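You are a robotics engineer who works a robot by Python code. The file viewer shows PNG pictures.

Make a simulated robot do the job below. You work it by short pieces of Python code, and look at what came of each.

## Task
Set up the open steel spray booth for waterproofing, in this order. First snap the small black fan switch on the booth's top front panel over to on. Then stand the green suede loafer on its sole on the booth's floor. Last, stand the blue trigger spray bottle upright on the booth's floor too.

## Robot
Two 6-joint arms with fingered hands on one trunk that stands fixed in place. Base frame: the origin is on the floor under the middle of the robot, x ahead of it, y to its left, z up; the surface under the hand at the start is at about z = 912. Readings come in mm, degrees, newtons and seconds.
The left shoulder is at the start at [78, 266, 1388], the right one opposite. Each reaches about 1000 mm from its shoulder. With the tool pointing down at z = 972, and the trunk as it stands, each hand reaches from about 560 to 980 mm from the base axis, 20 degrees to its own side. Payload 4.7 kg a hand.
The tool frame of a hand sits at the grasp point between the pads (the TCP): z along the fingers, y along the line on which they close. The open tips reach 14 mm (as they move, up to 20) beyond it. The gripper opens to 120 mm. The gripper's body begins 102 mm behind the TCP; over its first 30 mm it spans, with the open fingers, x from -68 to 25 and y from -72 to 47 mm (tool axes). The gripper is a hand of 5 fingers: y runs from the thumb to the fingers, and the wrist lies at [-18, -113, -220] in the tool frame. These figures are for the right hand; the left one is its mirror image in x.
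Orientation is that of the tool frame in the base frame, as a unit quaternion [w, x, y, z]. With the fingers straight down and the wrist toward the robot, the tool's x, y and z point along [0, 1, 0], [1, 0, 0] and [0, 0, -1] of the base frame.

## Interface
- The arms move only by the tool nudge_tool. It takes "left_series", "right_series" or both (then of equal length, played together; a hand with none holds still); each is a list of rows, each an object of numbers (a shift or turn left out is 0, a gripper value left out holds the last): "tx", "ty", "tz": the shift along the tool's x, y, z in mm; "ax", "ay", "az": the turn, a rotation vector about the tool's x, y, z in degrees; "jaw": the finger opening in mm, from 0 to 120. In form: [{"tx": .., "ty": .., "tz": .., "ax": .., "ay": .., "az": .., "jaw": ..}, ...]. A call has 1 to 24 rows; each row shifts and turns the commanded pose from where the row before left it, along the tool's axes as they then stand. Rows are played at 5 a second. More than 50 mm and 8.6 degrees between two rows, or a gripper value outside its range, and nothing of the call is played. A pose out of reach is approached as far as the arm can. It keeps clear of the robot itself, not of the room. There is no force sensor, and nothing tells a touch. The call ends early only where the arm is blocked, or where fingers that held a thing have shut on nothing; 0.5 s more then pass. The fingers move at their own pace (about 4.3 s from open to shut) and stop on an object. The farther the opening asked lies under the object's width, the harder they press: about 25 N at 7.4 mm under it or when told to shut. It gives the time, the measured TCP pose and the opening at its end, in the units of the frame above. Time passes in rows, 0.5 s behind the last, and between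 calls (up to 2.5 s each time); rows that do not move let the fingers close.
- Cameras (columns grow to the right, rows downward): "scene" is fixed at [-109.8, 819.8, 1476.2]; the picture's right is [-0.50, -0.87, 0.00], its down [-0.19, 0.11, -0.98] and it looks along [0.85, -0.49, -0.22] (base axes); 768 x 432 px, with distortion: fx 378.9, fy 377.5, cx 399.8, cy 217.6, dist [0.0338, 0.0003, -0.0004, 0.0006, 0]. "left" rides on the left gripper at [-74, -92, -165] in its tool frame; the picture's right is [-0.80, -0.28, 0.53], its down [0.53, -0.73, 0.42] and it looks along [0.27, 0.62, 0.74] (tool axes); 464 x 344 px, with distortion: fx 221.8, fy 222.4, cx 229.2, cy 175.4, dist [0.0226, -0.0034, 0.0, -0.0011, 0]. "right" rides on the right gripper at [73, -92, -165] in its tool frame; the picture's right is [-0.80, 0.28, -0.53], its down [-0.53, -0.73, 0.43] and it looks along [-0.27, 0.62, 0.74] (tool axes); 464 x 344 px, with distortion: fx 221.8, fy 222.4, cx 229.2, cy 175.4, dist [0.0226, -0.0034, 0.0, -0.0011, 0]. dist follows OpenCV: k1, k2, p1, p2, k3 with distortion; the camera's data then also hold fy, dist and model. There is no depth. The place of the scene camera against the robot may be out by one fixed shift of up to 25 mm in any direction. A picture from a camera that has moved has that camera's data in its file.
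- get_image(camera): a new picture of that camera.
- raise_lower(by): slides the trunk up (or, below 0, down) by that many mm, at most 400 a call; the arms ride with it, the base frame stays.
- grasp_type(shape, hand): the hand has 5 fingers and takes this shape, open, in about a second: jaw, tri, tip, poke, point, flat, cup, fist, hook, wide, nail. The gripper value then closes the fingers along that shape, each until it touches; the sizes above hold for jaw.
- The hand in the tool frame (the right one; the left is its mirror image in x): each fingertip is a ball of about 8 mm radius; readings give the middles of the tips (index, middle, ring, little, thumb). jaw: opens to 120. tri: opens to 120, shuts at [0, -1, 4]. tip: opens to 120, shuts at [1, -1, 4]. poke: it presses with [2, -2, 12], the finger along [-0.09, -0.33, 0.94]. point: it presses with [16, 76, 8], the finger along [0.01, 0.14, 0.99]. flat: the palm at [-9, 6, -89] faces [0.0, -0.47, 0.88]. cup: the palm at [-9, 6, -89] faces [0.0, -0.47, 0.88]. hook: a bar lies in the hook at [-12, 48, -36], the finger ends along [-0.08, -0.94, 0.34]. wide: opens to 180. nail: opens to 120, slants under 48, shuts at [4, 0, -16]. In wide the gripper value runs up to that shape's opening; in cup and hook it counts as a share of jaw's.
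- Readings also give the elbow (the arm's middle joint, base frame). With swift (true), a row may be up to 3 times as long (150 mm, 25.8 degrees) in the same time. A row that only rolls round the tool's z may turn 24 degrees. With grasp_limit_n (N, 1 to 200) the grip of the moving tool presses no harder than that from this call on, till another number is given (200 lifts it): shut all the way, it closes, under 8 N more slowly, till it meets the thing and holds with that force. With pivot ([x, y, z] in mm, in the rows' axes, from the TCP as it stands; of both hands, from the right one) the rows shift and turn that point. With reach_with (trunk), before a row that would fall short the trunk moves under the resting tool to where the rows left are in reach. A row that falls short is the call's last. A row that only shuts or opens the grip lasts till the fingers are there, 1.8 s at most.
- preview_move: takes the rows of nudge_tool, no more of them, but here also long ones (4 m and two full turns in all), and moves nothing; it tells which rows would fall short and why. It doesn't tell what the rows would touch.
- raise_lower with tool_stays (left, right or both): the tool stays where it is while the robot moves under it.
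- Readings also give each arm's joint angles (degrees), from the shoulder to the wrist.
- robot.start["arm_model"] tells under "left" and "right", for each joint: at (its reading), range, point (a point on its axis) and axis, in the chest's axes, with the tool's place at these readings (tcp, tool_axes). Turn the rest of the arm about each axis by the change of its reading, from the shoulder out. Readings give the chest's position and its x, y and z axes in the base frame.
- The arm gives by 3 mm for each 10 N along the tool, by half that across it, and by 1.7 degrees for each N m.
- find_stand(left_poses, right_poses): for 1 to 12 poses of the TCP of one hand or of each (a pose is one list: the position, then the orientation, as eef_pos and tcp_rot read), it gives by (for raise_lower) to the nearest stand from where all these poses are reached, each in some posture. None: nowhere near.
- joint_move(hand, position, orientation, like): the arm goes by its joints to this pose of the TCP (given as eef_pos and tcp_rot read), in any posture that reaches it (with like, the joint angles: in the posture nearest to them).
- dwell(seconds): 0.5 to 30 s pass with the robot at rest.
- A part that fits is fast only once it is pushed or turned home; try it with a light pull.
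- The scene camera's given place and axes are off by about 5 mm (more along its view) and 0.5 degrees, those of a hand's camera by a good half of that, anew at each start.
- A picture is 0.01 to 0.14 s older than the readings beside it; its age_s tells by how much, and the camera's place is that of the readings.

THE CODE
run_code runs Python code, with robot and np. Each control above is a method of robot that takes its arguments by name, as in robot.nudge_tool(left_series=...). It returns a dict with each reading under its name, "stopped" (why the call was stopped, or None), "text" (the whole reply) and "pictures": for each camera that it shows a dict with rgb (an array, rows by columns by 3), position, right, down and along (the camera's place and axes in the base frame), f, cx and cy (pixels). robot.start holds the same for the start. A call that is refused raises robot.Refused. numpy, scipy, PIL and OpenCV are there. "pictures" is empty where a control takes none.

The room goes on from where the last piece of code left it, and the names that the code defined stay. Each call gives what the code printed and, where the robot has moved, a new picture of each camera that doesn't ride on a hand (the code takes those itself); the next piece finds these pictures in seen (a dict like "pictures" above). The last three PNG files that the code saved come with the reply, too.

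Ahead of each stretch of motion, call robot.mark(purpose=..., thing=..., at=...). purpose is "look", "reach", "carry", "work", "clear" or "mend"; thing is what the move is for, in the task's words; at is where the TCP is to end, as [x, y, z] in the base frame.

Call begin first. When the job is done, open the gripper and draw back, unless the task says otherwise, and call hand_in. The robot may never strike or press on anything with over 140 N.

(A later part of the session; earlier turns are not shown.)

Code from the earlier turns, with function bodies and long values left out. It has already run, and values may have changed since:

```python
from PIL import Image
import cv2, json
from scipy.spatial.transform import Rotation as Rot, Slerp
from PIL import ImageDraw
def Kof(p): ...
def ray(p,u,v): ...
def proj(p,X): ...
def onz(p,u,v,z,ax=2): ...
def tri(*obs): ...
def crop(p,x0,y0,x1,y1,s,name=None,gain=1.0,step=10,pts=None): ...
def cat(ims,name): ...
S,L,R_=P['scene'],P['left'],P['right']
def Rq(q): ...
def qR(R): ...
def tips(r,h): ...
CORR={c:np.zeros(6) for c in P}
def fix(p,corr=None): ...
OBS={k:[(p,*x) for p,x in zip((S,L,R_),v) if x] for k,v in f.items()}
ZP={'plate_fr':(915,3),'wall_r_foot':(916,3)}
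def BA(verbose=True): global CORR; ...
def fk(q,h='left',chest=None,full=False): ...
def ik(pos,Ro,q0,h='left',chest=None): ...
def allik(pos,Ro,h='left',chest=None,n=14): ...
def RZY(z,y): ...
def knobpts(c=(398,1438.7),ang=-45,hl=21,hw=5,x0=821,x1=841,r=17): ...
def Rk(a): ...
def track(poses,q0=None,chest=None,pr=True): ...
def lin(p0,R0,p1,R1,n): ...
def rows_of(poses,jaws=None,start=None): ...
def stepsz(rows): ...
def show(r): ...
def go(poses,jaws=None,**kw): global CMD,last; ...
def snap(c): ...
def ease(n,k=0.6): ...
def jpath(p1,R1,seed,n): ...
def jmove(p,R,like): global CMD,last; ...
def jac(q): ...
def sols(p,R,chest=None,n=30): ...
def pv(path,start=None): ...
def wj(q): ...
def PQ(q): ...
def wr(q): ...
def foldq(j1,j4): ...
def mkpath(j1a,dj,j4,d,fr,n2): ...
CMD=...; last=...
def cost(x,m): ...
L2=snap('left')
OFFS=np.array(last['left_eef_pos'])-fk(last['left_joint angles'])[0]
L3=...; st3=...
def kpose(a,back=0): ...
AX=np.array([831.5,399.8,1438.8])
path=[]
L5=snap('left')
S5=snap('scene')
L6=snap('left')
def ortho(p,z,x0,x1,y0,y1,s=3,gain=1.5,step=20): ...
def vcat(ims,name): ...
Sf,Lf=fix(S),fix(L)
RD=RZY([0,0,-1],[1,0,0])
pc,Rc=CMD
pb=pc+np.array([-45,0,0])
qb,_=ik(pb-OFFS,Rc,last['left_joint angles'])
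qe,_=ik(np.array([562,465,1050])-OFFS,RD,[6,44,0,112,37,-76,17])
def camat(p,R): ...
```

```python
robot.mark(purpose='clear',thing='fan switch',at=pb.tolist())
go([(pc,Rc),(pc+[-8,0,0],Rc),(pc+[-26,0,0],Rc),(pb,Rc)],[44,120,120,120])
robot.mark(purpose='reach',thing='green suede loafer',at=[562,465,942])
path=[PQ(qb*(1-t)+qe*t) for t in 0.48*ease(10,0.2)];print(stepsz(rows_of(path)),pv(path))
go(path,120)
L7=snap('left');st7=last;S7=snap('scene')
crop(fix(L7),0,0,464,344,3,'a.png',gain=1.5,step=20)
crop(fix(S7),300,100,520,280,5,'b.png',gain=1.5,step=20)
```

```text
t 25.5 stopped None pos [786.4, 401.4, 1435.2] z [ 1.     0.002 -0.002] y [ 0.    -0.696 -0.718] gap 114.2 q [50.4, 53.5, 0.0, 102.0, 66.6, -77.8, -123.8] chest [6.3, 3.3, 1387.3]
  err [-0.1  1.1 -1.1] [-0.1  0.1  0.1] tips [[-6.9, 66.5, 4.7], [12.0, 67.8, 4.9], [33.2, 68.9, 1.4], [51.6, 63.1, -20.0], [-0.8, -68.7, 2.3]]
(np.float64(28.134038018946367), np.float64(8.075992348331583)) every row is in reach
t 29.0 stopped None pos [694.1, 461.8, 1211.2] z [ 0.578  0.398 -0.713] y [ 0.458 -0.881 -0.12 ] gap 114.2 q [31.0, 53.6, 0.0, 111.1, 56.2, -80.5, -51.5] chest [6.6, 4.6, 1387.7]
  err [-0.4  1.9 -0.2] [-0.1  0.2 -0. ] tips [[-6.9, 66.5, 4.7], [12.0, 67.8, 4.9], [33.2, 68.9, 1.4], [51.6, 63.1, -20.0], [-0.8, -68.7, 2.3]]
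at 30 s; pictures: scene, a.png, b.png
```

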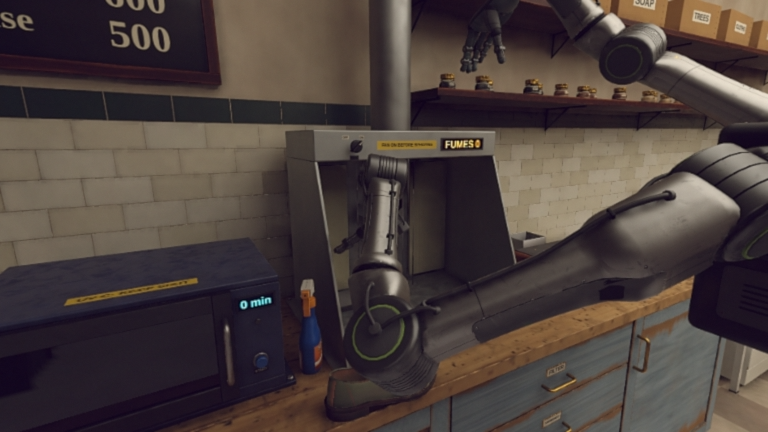

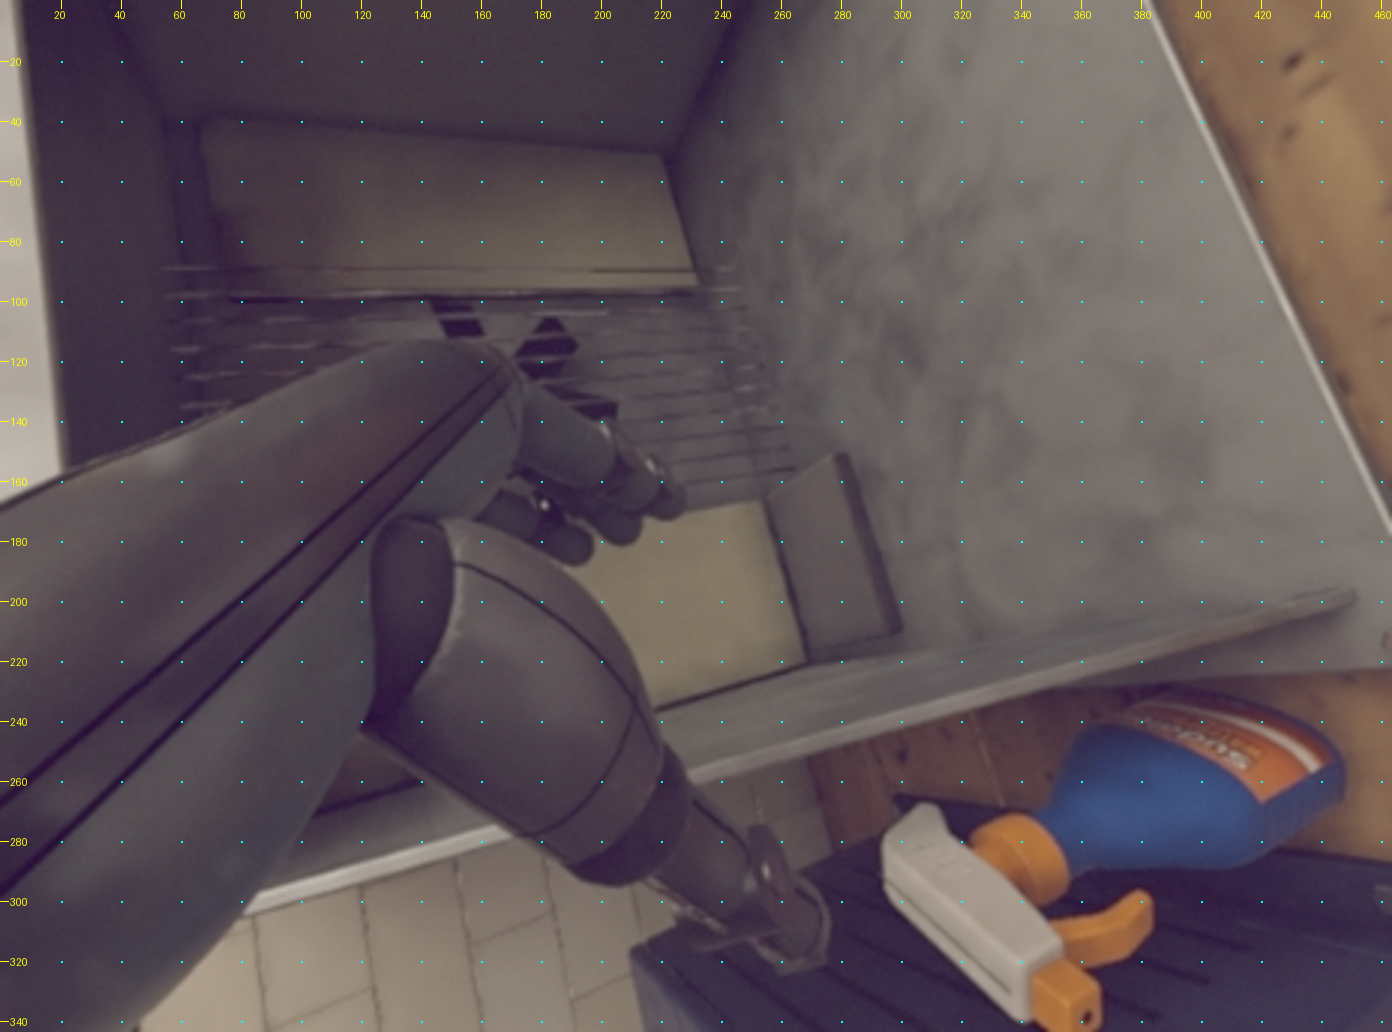

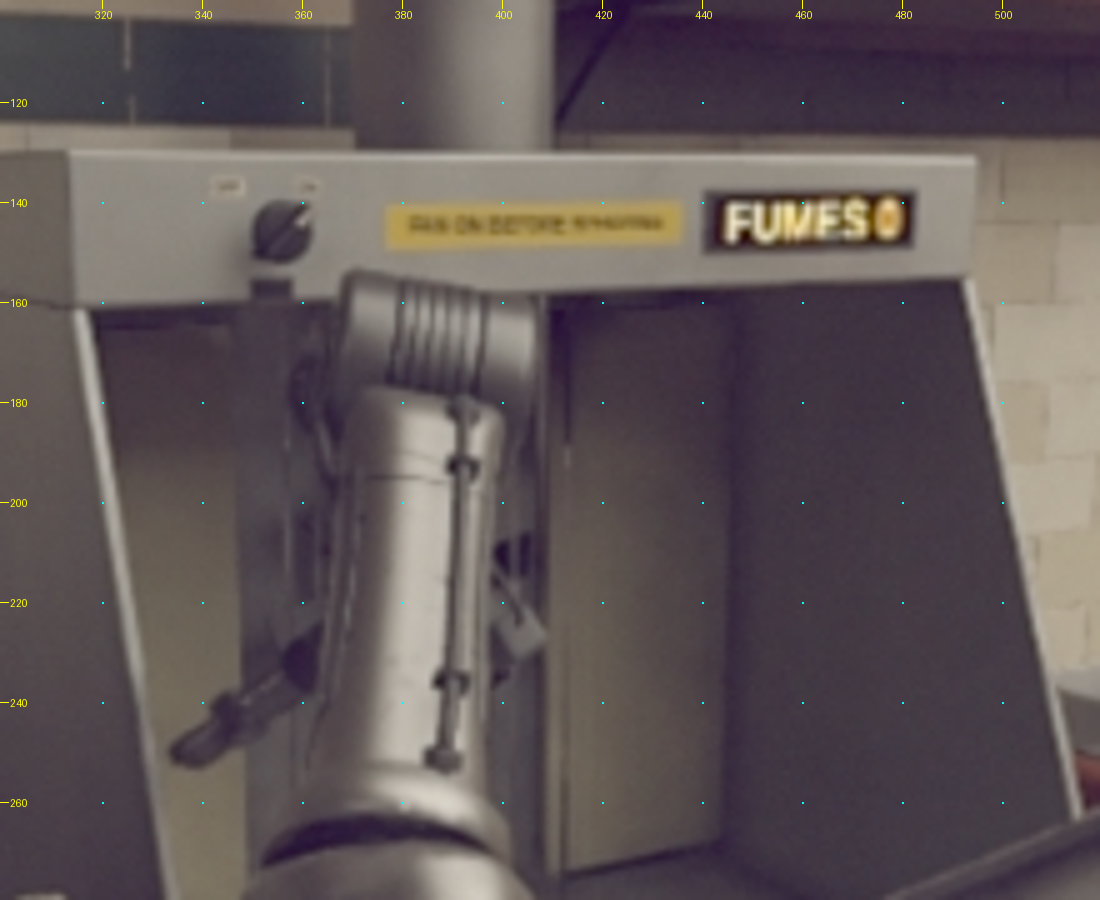

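```python
path=[PQ(qb*(1-t)+qe*t) for t in 0.48+0.52*ease(11,0.2)];print(stepsz(rows_of(path)),pv(path))
go(path,120)
L8=snap('left');st8=last
crop(fix(L8),0,0,464,344,3,'a.png',gain=1.5,step=20,pts=[[563,465,950],[522,465,928],[604,465,928],[563,325,925],[554.6,479.5,980.6]])
vcat([ortho(fix(L8),925,480,660,290,640),ortho(fix(L8),970,480,660,290,640)],'b.png')
crop(fix(L7),270,190,464,344,7,'c.png',gain=1.6)
```

```text
(np.float64(21.920819143351892), np.float64(7.784739815391662)) every row is in reach
t 34.5 stopped None pos [557.8, 465.7, 1050.4] z [ 0.    -0.006 -1.   ] y [ 1.     0.003 -0.   ] gap 114.2 q [10.2, 53.5, 0.0, 120.4, 44.5, -83.3, 27.2] chest [5.6, 4.5, 1387.6]
  err [-1.5  0.3 -1.3] [-0.3  0.1  0.2] tips [[-6.9, 66.5, 4.7], [12.0, 67.8, 4.9], [33.2, 68.9, 1.4], [51.6, 63.1, -20.0], [-0.8, -68.7, 2.3]]
at 35 s; pictures: scene, a.png, b.png, c.png
```

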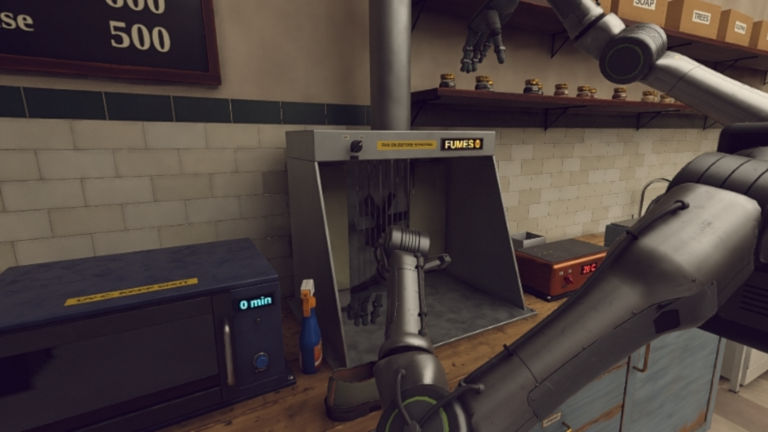

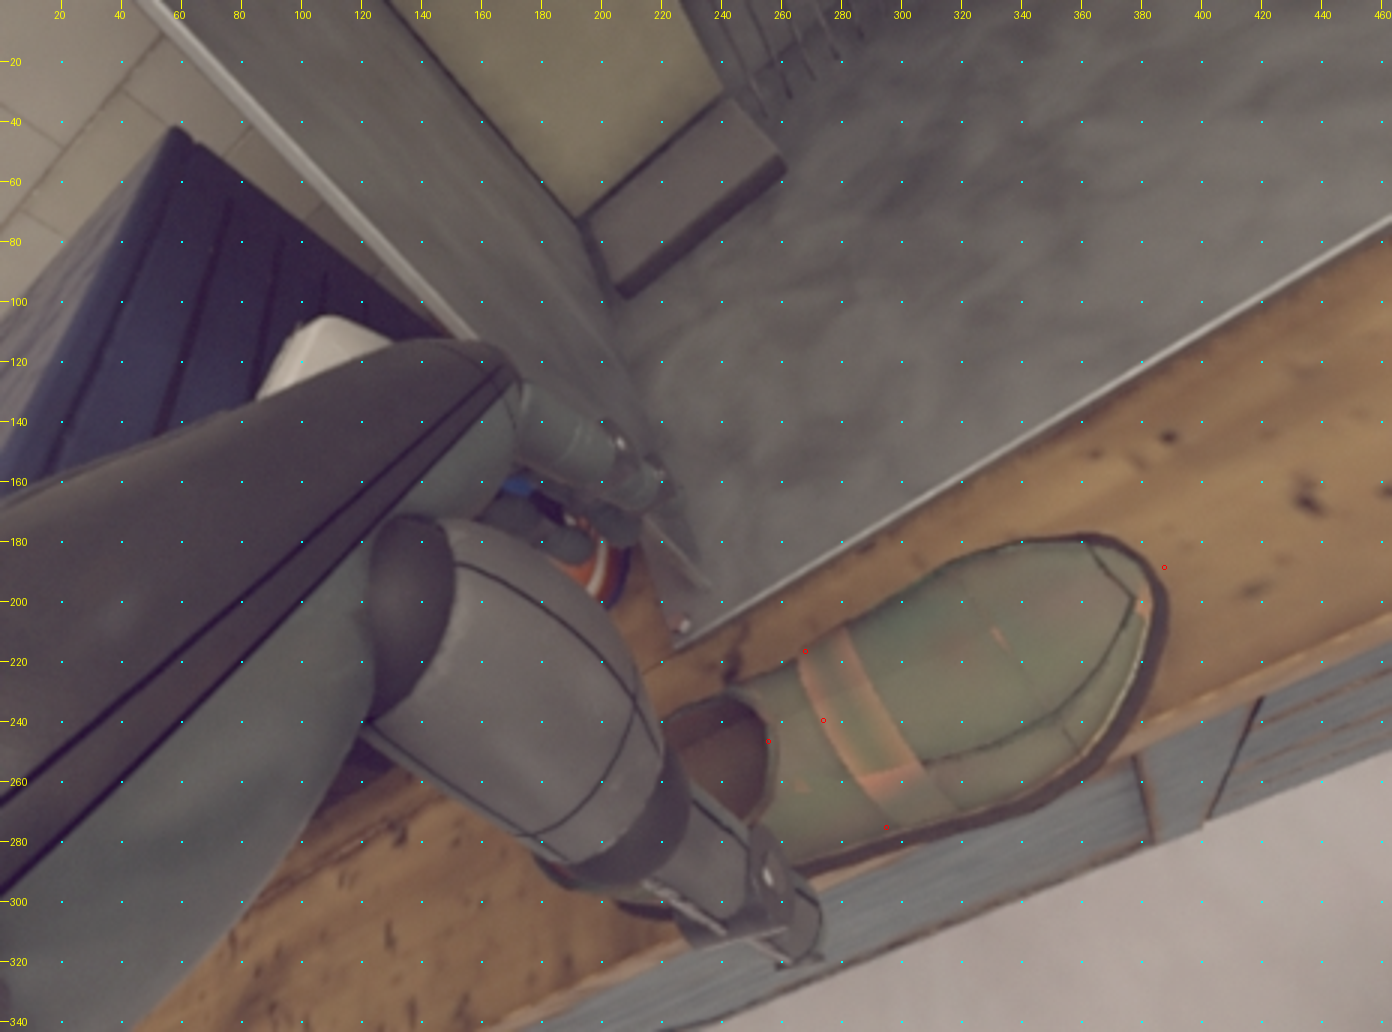

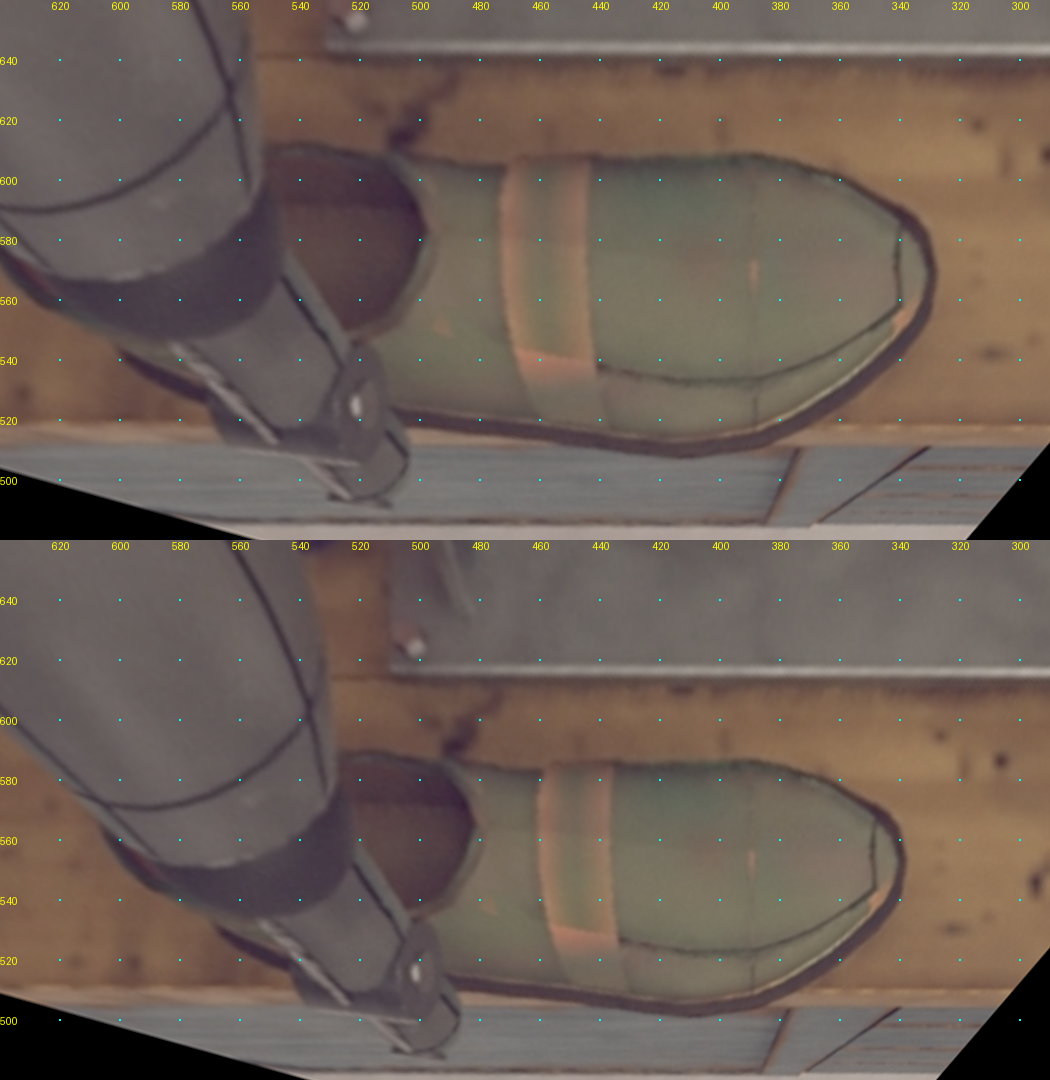

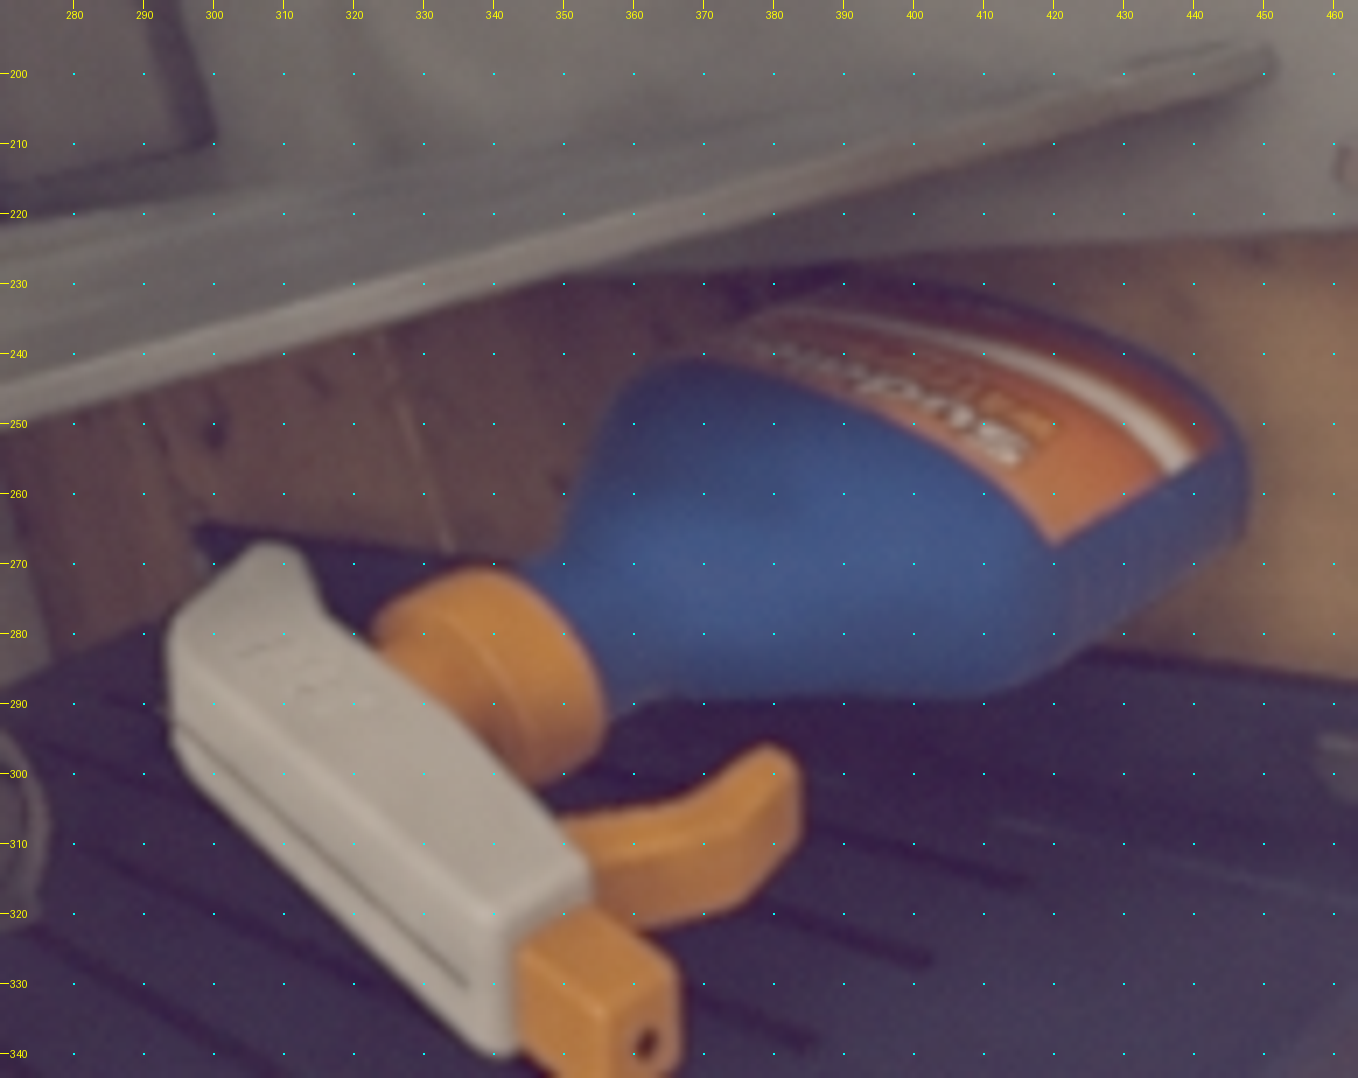

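```python
GS=np.array([561.5,467,939.])
robot.mark(purpose='reach',thing='green suede loafer',at=GS.tolist())
pc=CMD[0].copy()
path=[(np.r_[pc[:2]+(GS-pc)[:2]*min(1,2*t),pc[2]+(GS-pc)[2]*t],RD) for t in ease(7,0.8)]
go(path,[120,120,120,120,120,110,105])
go([(GS,RD)],0,grasp_limit_n=22)
L9=snap('left');st9=last
crop(fix(L9),0,0,464,344,3,'a.png',gain=1.5,step=20,pts=tips(last,'left'))
```

```text
t 37.0 stopped None pos [560.8, 467.5, 939.1] z [-0.001 -0.004 -1.   ] y [ 1.     0.001 -0.001] gap 103.5 q [4.6, 41.7, 0.0, 111.5, 34.7, -74.3, 16.2] chest [5.7, 4.1, 1387.6]
  err [-0.7  0.5  0.1] [-0.2  0.1  0.1] tips [[-6.6, 60.6, 5.5], [12.6, 61.0, 4.4], [32.7, 61.7, 0.8], [49.9, 57.3, -18.2], [0.3, -58.8, 4.0]]
t 39.5 stopped None pos [560.5, 467.4, 939.3] z [-0.001 -0.004 -1.   ] y [ 1.    -0.001 -0.001] gap 64.5 q [4.6, 41.8, 0.0, 111.5, 35.0, -74.3, 16.1] chest [5.5, 4.1, 1387.6]
  err [-1.   0.4  0.3] [-0.2  0.1 -0.1] tips [[-7.1, 41.5, 4.6], [13.0, 38.2, 5.1], [32.9, 38.1, 0.2], [50.5, 36.9, -15.5], [-0.4, -43.9, 3.6]]
at 40 s; pictures: scene, a.png
```

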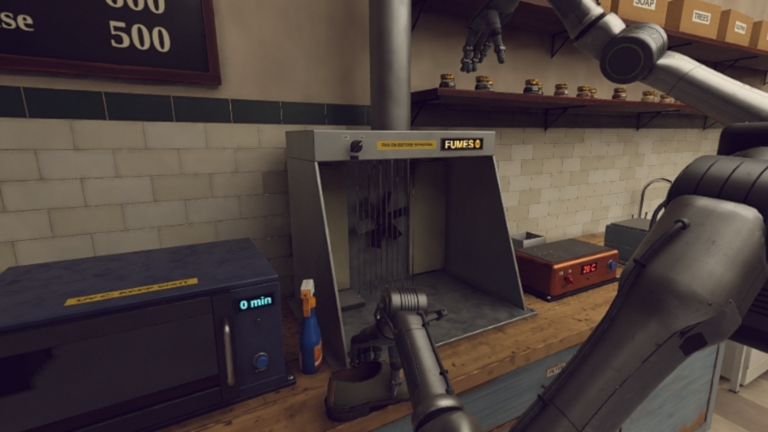

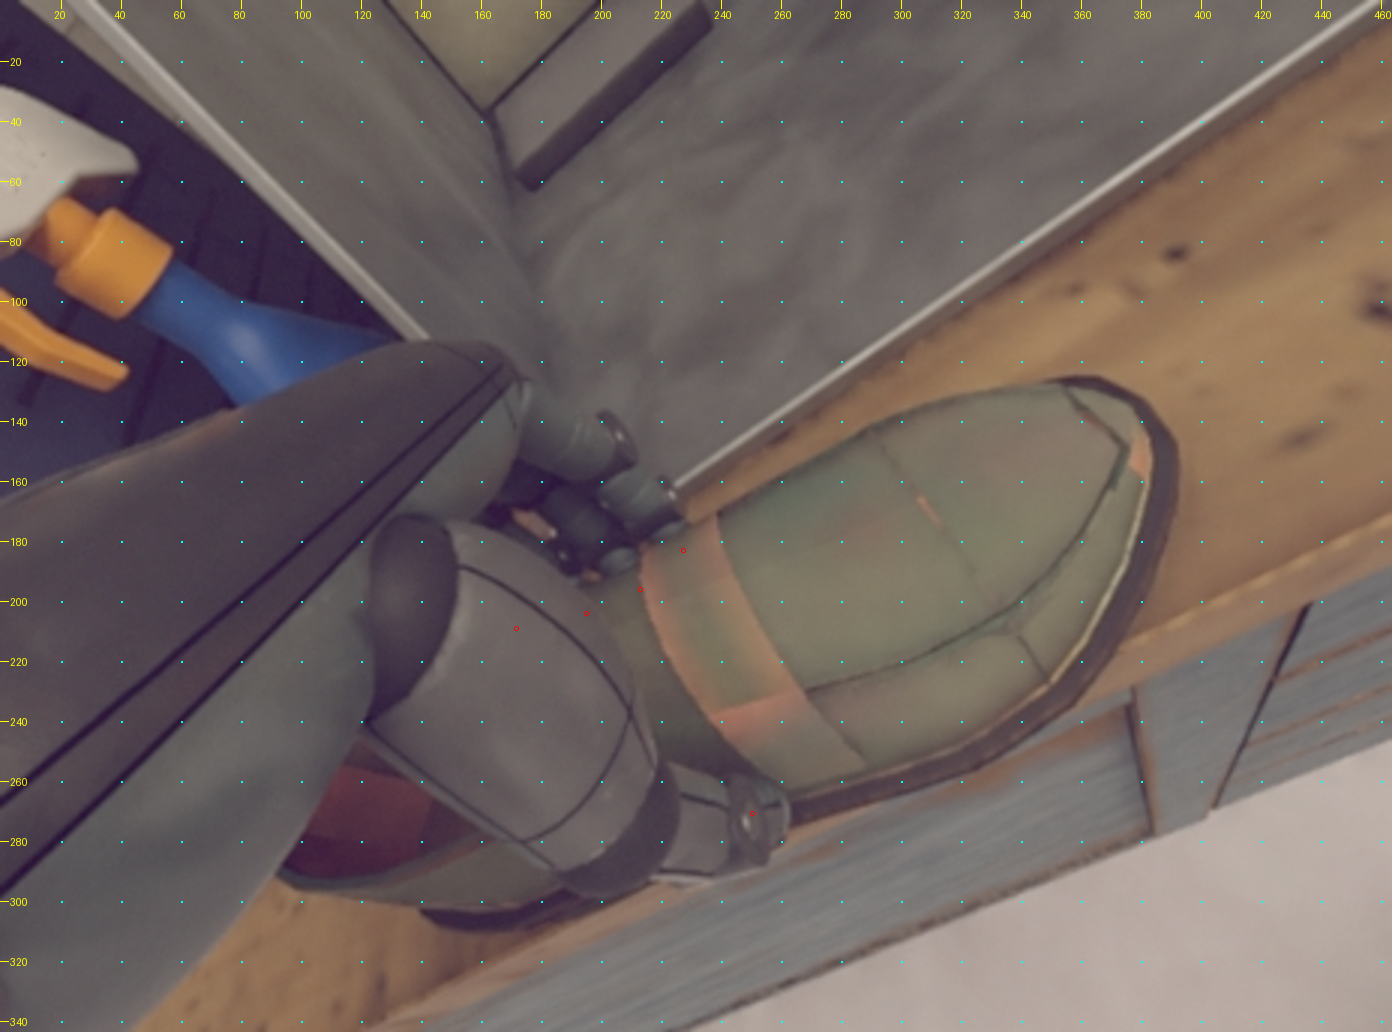

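```python
OBS['nozzle']+=[(L7,361.7,338.5)]
OBS['plate_fl']=[(L,291,233),(L8,223.7,215.7)]
OBS['wall_l_foot']=[(L7,451,198.5),(L8,236,195),(L,296,224)]
OBS['knot1']=[(L,362.8,207),(L7,430.3,19.8),(L8,389,145.2),(L9,391.5,83.7)]
OBS['knot2']=[(L,353,208),(L7,428.7,43.5),(L8,364.3,150.7),(L9,357.5,95.7)]
OBS['knot3']=[(L,378.2,217),(L8,434.7,166.5),(L9,458.5,102),(S,453,364)]
OBS['pad_fr']+=[(L7,277.5,150),(L8,259,50.3),(L2,394.5,132*0+232.5)]
OBS['trig_tip']=[(L7,381.5,300),(L9,40,125),(S,306,316)]
OBS['lab_tf']=[(L7,420,267.5),(S,313.7,345.3),(L,270.3,220.7)]
ZP.update(knot1=(912,2),knot2=(912,2),knot3=(912,2))
X=BA()
Sf,Lf,F7,F8,F9=[fix(p) for p in (S,L,L7,L8,L9)]
print('collar',tri((F7,343,285),(F9,37.5,87),(Sf,310,301)))
print('head back top',tri((F7,294,287),(Sf,307.5,279),(Lf,249,191.5)))
print('head front top',tri((F7,340,330),(Sf,304.5,288.5),(Lf,247.5,211)))
print('uv back top corner',tri((F8,57.5,41.5),(F7,209,316),(L2,223,310.3),(Sf,249,237.5)))
crop(Sf,220,220,350,400,6,'a.png',gain=1.9)
```

```text
{'scene': array([ 1.62,  6.42, 12.2 ,  0.29,  0.43,  0.06]), 'left': array([ 0.11,  0.11,  0.52, -0.32, -0.08,  0.36]), 'right': array([-1.62, -0.46, -0.02,  0.04,  0.02, -0.11])} 56.41589115803788
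OFF [ 849.5  421.9 1463.4] [0.1, 0.5, 0.2, 0.4]
ON [ 849.4  375.2 1463.1] [0.0, 0.2, 0.1, 0.8, 0.3]
white_c [ 820.8  407.5 1447.9] [0.2, 0.1, 0.1]
white_tip [ 820.8  412.5 1452.7] [0.1, 0.1, 0.0]
white_in [ 820.7  402.4 1442.8] [0.3, 0.1, 0.2]
yl_tl [ 849.5  329.  1453.3] [0.3, 0.1, 0.4, 0.7, 0.5, 0.4]
yl_bl [ 849.   328.8 1429.8] [0.4, 0.5, 0.2, 0.5, 0.7, 0.3]
pad_fr [952.4 326.6 934.6] [1.1, 0.5, 0.2, 0.5, 0.2, 0.6]
pad_fl [955.2 480.9 929. ] [0.1, 0.1]
yl_tr [ 849.5  129.2 1452.7] [0.5, 0.3, 1.4, 0.4, 0.2]
yl_br [ 849.4  129.2 1429.8] [0.1, 0.9, 0.5, 0.6, 0.3]
top_l [ 851.7  506.5 1479.8] [0.4, 0.8, 0.6, 1.3]
top_lb [1130.1  505.3 1479.5] [0.1, 0.1]
bot_l [ 854.6  506.2 1401.9] [0.4, 0.5, 0.9]
wall_r_foot [ 670.9 -102.8  916.8] [0.3, 0.2]
plate_fr [ 648.9 -137.2  912.3] [0.3, 0.2]
back_r [1094.   -98.6  927.5] [0.1, 0.1]
strap [530.2 446.8 958.3] [0.0, 0.1]
bolt [702.7 634.9 917.7] [0.1, 0.2]
nozzle [ 691.8  595.6 1116. ] [0.1, 0.7, 0.1]
plate_fl [650.3 536.8 916.8] [0.4, 0.2]
wall_l_foot [676.7 507.4 907.7] [0.4, 1.1, 0.7]
knot1 [622.4 279.5 899.2] [0.0, 0.5, 0.7, 0.1]
knot2 [633.2 306.1 899.4] [0.3, 0.4, 0.5, 0.3]
knot3 [568.5 266.6 903.6] [1.5, 0.9, 0.7, 0.6]
trig_tip [ 707.9  587.6 1056.1] [0.4, 0.5, 0.9]
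lab_tf [702.7 576.  980. ] [0.1, 0.2, 1.2]
collar (array([ 738.3,  569.5, 1074.8]), [1.8, 1.4, 2.1])
head back top (array([ 773. ,  563.1, 1119.6]), [0.8, 0.4, 0.4])
head front top (array([ 707.4,  590.8, 1124.9]), [1.0, 1.0, 1.9])
uv back top corner (array([1044.7,  649.3, 1174. ]), [1.3, 1.6, 2.6, 0.4])
at 40 s; pictures: a.png
```

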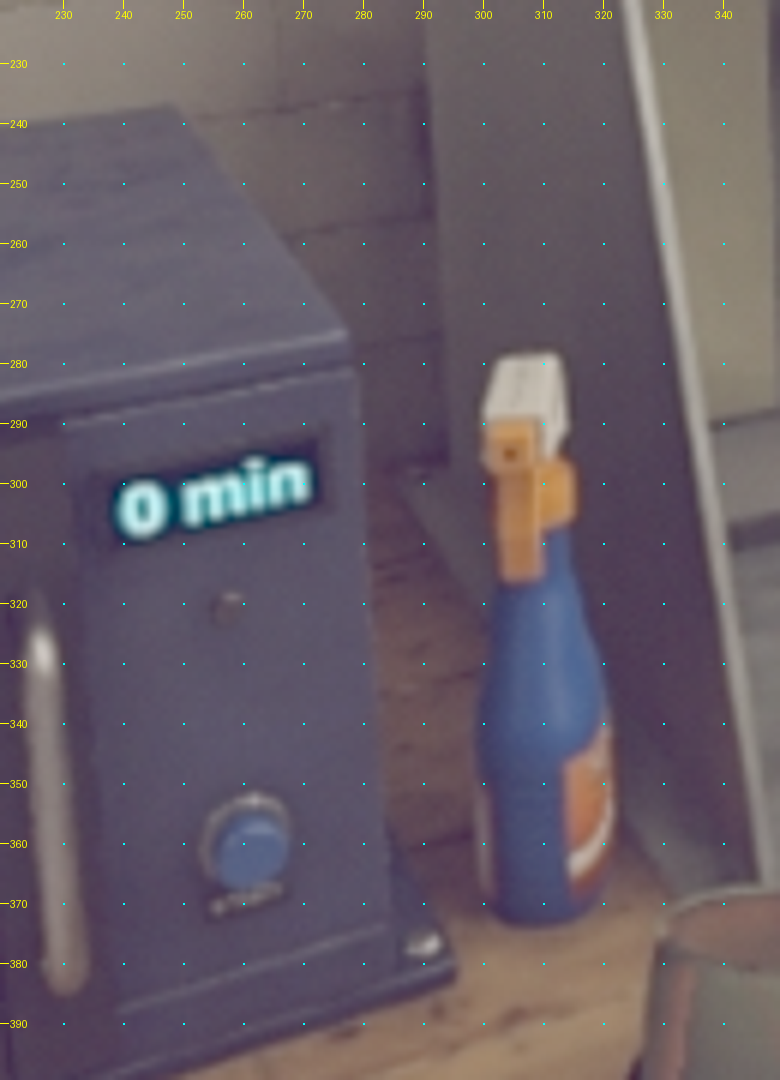

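```python
ZP={}
OBS['knot3']=OBS['knot3'][1:]
OBS['pad_fr_bot']=[(L7,282.5,151),(L8,262,56.3),(L2,401.3,237),(L9,237.5,9),(S,364.3,305.5)]
OBS['pad_fl_bot']=[(L7,300.3,210),(L8,208.3,99.5),(L2,378,308.5),(L9,177,63.7)]
X=BA()
Sf,Lf,F7,F8,F9=[fix(p) for p in (S,L,L7,L8,L9)]
ims=[]
for z in (900,906,912):
    cat([ortho(p,z,610,690,260,320,s=4) for p in (Sf,Lf,F7,F8,F9)],'t.png');ims.append(Image.open('t.png').copy())
vcat(ims,'a.png')
crop(F8,200,170,270,230,12,'b.png',gain=1.6)
```

```text
{'scene': array([ 1.61,  5.85, 10.53,  0.21,  0.4 ,  0.13]), 'left': array([ 0.7 ,  1.28,  1.53, -0.19, -0.12,  0.36]), 'right': array([-2.22, -0.47,  0.25,  0.11,  0.09, -0.17])} 41.75289944053391
OFF [ 849.6  422.  1463. ] [0.0, 0.4, 0.2, 0.4]
ON [ 849.6  375.4 1462.7] [0.1, 0.3, 0.1, 0.7, 0.3]
white_c [ 821.1  407.6 1447.4] [0.2, 0.1, 0.1]
white_tip [ 821.1  412.7 1452.2] [0.0, 0.0, 0.0]
white_in [ 820.9  402.6 1442.4] [0.2, 0.2, 0.2]
yl_tl [ 849.7  329.2 1452.9] [0.3, 0.2, 0.3, 0.7, 0.6, 0.3]
yl_bl [ 849.2  329.1 1429.6] [0.4, 0.5, 0.3, 0.5, 0.5, 0.1]
pad_fr [953.8 326.3 933.5] [1.4, 0.5, 0.3, 0.5, 0.2, 1.0]
pad_fl [955.8 480.4 929.6] [0.2, 0.1]
yl_tr [ 850.   129.4 1452.5] [0.2, 0.3, 1.6, 0.2, 0.2]
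yl_br [ 849.9  129.5 1429.6] [0.4, 0.9, 0.4, 0.4, 0.1]
top_l [ 852.2  506.4 1479.5] [0.3, 0.8, 0.5, 0.9]
top_lb [1132.2  505.3 1479. ] [0.1, 0.1]
bot_l [ 855.4  506.3 1401.5] [0.4, 0.5, 0.7]
wall_r_foot [ 672.4 -104.2  913.9] [0.3, 0.3]
plate_fr [ 650.7 -139.5  907.7] [0.2, 0.2]
back_r [1099.  -101.5  923.2] [0.1, 0.1]
strap [531.7 446.9 955.7] [0.1, 0.1]
bolt [705.3 635.8 914.9] [0.2, 0.3]
nozzle [ 693.4  596.4 1114.8] [0.1, 0.6, 0.1]
plate_fl [651.7 537.7 914.1] [0.7, 0.2]
wall_l_foot [678.8 508.  904.8] [0.4, 0.8, 0.8]
knot1 [624.4 278.2 894.9] [0.3, 0.3, 0.9, 0.2]
knot2 [635.4 305.  894.9] [0.6, 0.3, 0.6, 0.1]
knot3 [569.1 266.3 901.1] [0.8, 0.4, 0.5]
trig_tip [ 709.3  588.4 1054.9] [0.4, 0.2, 0.9]
lab_tf [704.7 576.8 977.9] [0.1, 0.2, 1.3]
pad_fr_bot [965.5 325.4 909.6] [0.4, 0.4, 0.1, 0.6, 0.7]
pad_fl_bot [964.5 483.3 910.8] [0.9, 0.2, 1.2, 0.1]
at 40 s; pictures: t.png, a.png, b.png
```

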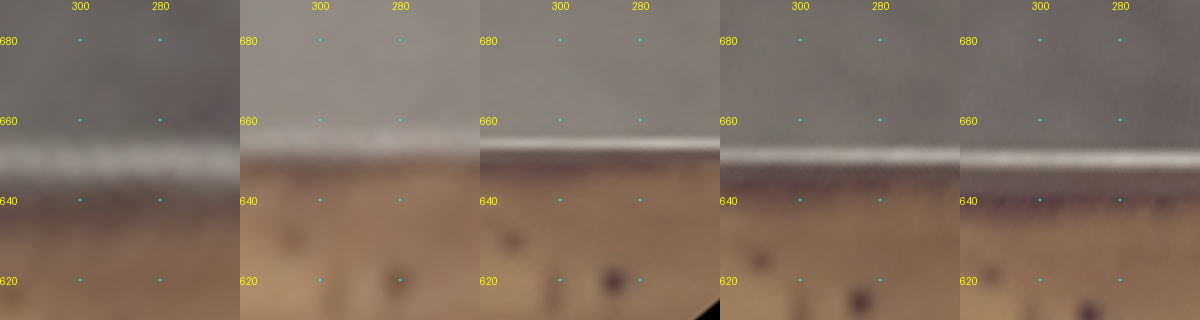

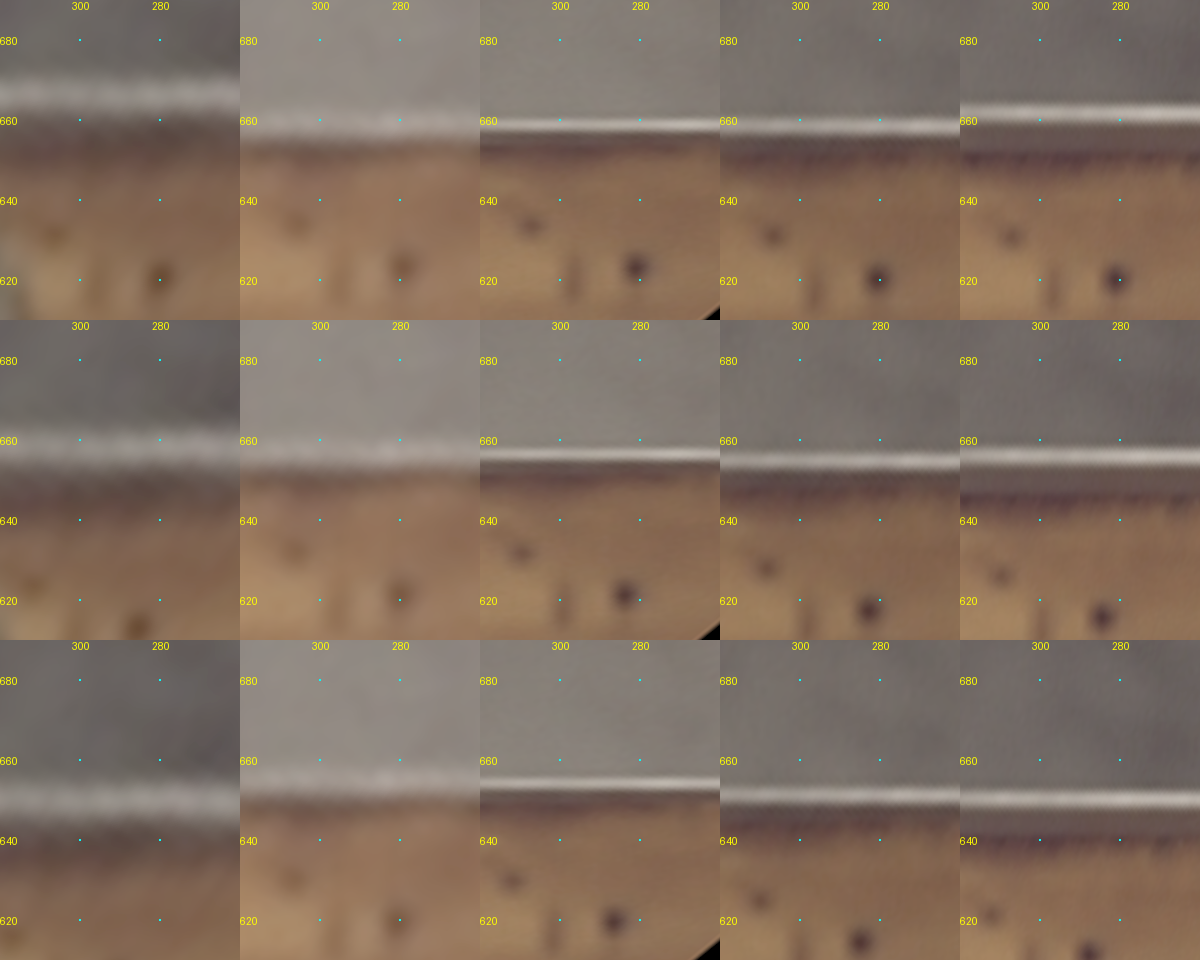

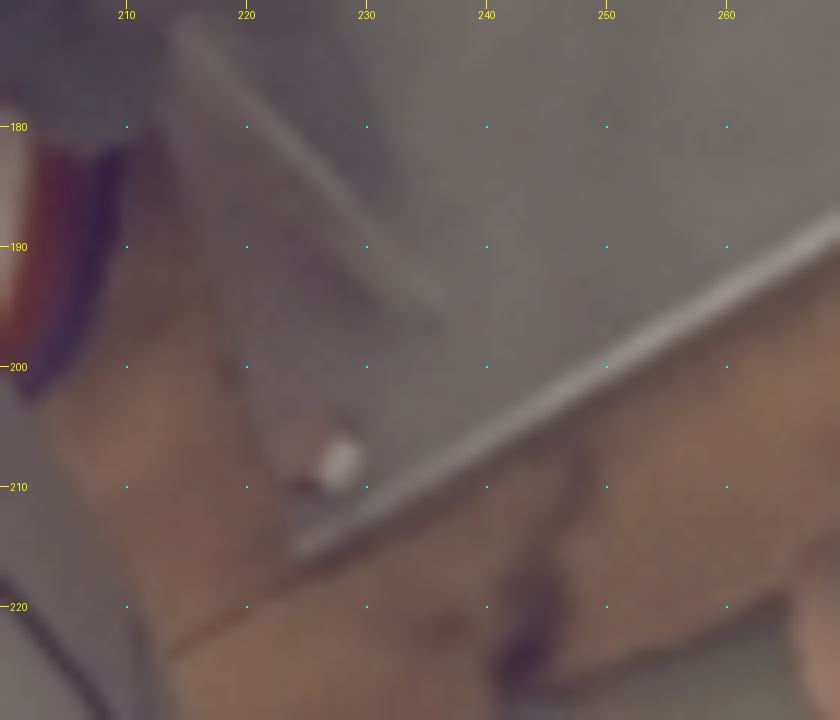

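```python
ZP=dict(knot1=(900,1.5),knot2=(900,1.5),knot3=(900,1.5),plate_fl=(912,2),plate_fr=(911,2),wall_l_foot=(912,2),wall_r_foot=(912,2),pad_fr_bot=(912,2),pad_fl_bot=(912,2))
X=BA(False);print(CORR,X['nozzle'],X['trig_tip'],X['wall_l_foot'])
Sf,Lf,F7,F8,F9,F3=[fix(p) for p in (S,L,L7,L8,L9,L3)]
def intool(p,st,u,v,x):
    o,d=ray(p,u,v);R=Rq(st['left_tcp_rot']);o=R.inv().apply(o-st['left_eef_pos']);d=R.inv().apply(d);return (o+d*(x-o[0])/d[0]).round(0)
print('open idx',[intool(Sf,robot.start,*uv,-7) for uv in((413,10),(407.5,41),(403.5,61),(400,72.5))])
print('open mid',[intool(Sf,robot.start,*uv,13) for uv in((395,10),(386,36),(387.5,60),(389.3,73))])
print('open ring',[intool(Sf,robot.start,*uv,33) for uv in((378,34),(379,55),(379.7,69.5))])
print('open lit',[intool(Sf,robot.start,*uv,51) for uv in((374.5,24),(372.5,41),(370.7,53.5))])
print('gap35 idx',[intool(F3,st3,*uv,-7) for uv in((172,137),(205,158),(222,179),(231.5,195))])
print('gap64 idx',[intool(F9,st9,*uv,-7) for uv in((200,149),(217,168))])
print('uv front top corner',onz(Sf,277,275,648,1),onz(Sf,284,374,648,1),tri((Sf,277,275),(Lf,226,218.5)),tri((Sf,255.5,302),(Lf,224.5,231)))
for z in (1122,1126): print([onz(F7,*uv,z).round(1) for uv in ((295,293.5),(336,330.5),(295,283),(340,322),(340,339.5),(296,299))])
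print('collar',tri((F7,343,285),(F9,37.5,87),(Sf,310,301)))
cat([ortho(F7,1124,670,800,530,630,s=5,step=10),ortho(Lf,1124,670,800,530,630,s=5,step=10)],'a.png')
crop(F9,0,10,110,150,7,'b.png',gain=1.5)
```

```text
{'scene': array([ 1.427,  5.986, 10.784,  0.234,  0.427,  0.12 ]), 'left': array([ 0.298,  0.576,  1.192, -0.226, -0.092,  0.368]), 'right': array([-1.758, -0.415,  0.025,  0.075,  0.08 , -0.128])} [ 693.105  596.006 1115.05 ] [ 708.624  587.675 1055.539] [675.339 506.217 911.341]
open idx [array([ -7.,  24., -86.]), array([ -7.,  41., -43.]), array([ -7.,  54., -14.]), array([-7., 66.,  4.])]
open mid [array([ 13.,  48., -89.]), array([ 13.,  81., -57.]), array([ 13.,  76., -17.]), array([13., 70.,  6.])]
open ring [array([ 33.,  72., -56.]), array([ 33.,  70., -22.]), array([33., 68.,  2.])]
open lit [array([ 51.,  49., -64.]), array([ 51.,  58., -40.]), array([ 51.,  65., -22.])]
gap35 idx [array([ -7.,  50., -72.]), array([ -7.,  57., -27.]), array([-7., 43., -5.]), array([-7., 27.,  4.])]
gap64 idx [array([ -7.,  67., -32.]), array([-7., 56., -8.])]
uv front top corner [ 710.487  648.    1167.327] [708.183 648.    926.019] (array([ 698.1,  651.4, 1172.6]), [1.0, 1.0]) (array([ 691.7,  697.5, 1122.2]), [1.8, 1.8])
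[array([ 769.9,  569.1, 1122. ]), array([ 716.1,  593.9, 1122. ]), array([ 763.1,  555.5, 1122. ]), array([ 706.3,  583.1, 1122. ]), array([ 714.5,  601.5, 1122. ]), array([ 771.3,  575.8, 1122. ])]
[array([ 763.6,  566.4, 1126. ]), array([ 711.1,  590.6, 1126. ]), array([ 757. ,  553.2, 1126. ]), array([ 701.6,  580.1, 1126. ]), array([ 709.5,  598.1, 1126. ]), array([ 765.,  573., 1126.])]
collar (array([ 739.3,  569.9, 1074. ]), [1.7, 1.1, 2.0])
at 40 s; pictures: a.png, b.png
```

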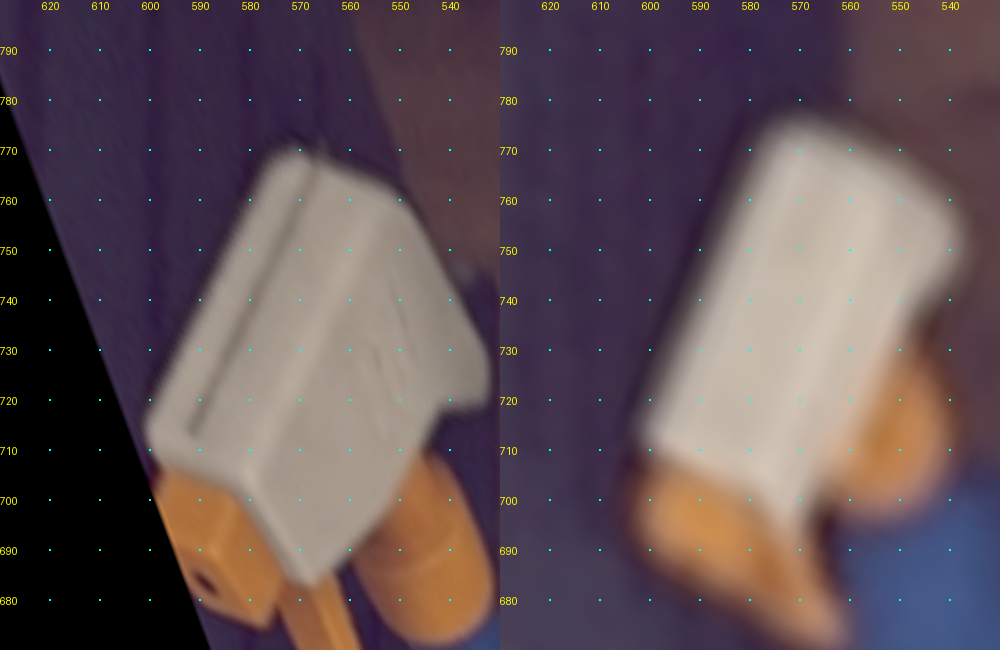

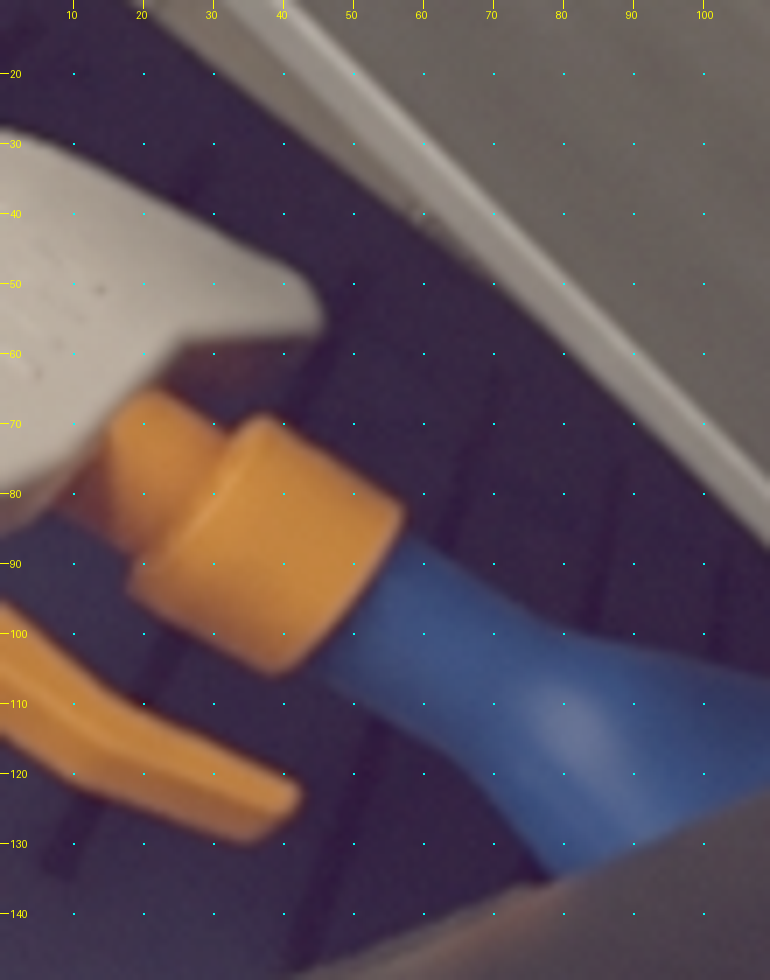

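```python
from scipy.interpolate import CubicSpline,PchipInterpolator
def spline(pts,n,k=0.6):
    pts=np.array(pts,float);s=np.r_[0,np.cumsum(np.linalg.norm(np.diff(pts,axis=0),axis=1))];f=PchipInterpolator(s/s[-1],pts);return [f(t) for t in ease(n,k)]
PS=np.array([820,125,950.5])
robot.mark(purpose='carry',thing='green suede loafer',at=PS.tolist())
p1=[(p,RD) for p in spline([GS,GS+[0,0,20],[562,450,990]],5,0.7)]
p2=[(p,RD) for p in spline([[562,450,990],[572,345,998],[640,225,998],[750,145,992],[812,126,978],[820,125,962]],17,0.7)]
t=pv(p1+p2+[(PS,RD)]);print(t,stepsz(rows_of(p1+p2)))
go(p1)
L10=snap('left');S10=snap('scene')
cat([crop(L9,80,100,420,330,2,gain=1.5,step=20),crop(L10,80,100,420,330,2,gain=1.5,step=20)],'a.png')
crop(S10,280,240,480,432,5,'b.png',gain=1.5,step=20)
```

```text
every row is in reach (np.float64(37.96628299569531), np.float64(0.0))
t 41.7 stopped None pos [561.9, 450.7, 989.8] z [ 0.    -0.003 -1.   ] y [ 1.     0.003 -0.   ] gap 63.6 q [7.7, 44.2, 0.0, 117.4, 36.4, -81.6, 21.2] chest [5.0, 3.4, 1387.0]
  err [-0.1  0.7 -0.2] [-0.2  0.   0.2] tips [[-7.1, 41.5, 4.6], [13.0, 38.2, 5.1], [32.9, 38.1, 0.2], [50.8, 35.9, -14.9], [-0.4, -43.9, 3.6]]
at 42 s; pictures: scene, a.png, b.png
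```

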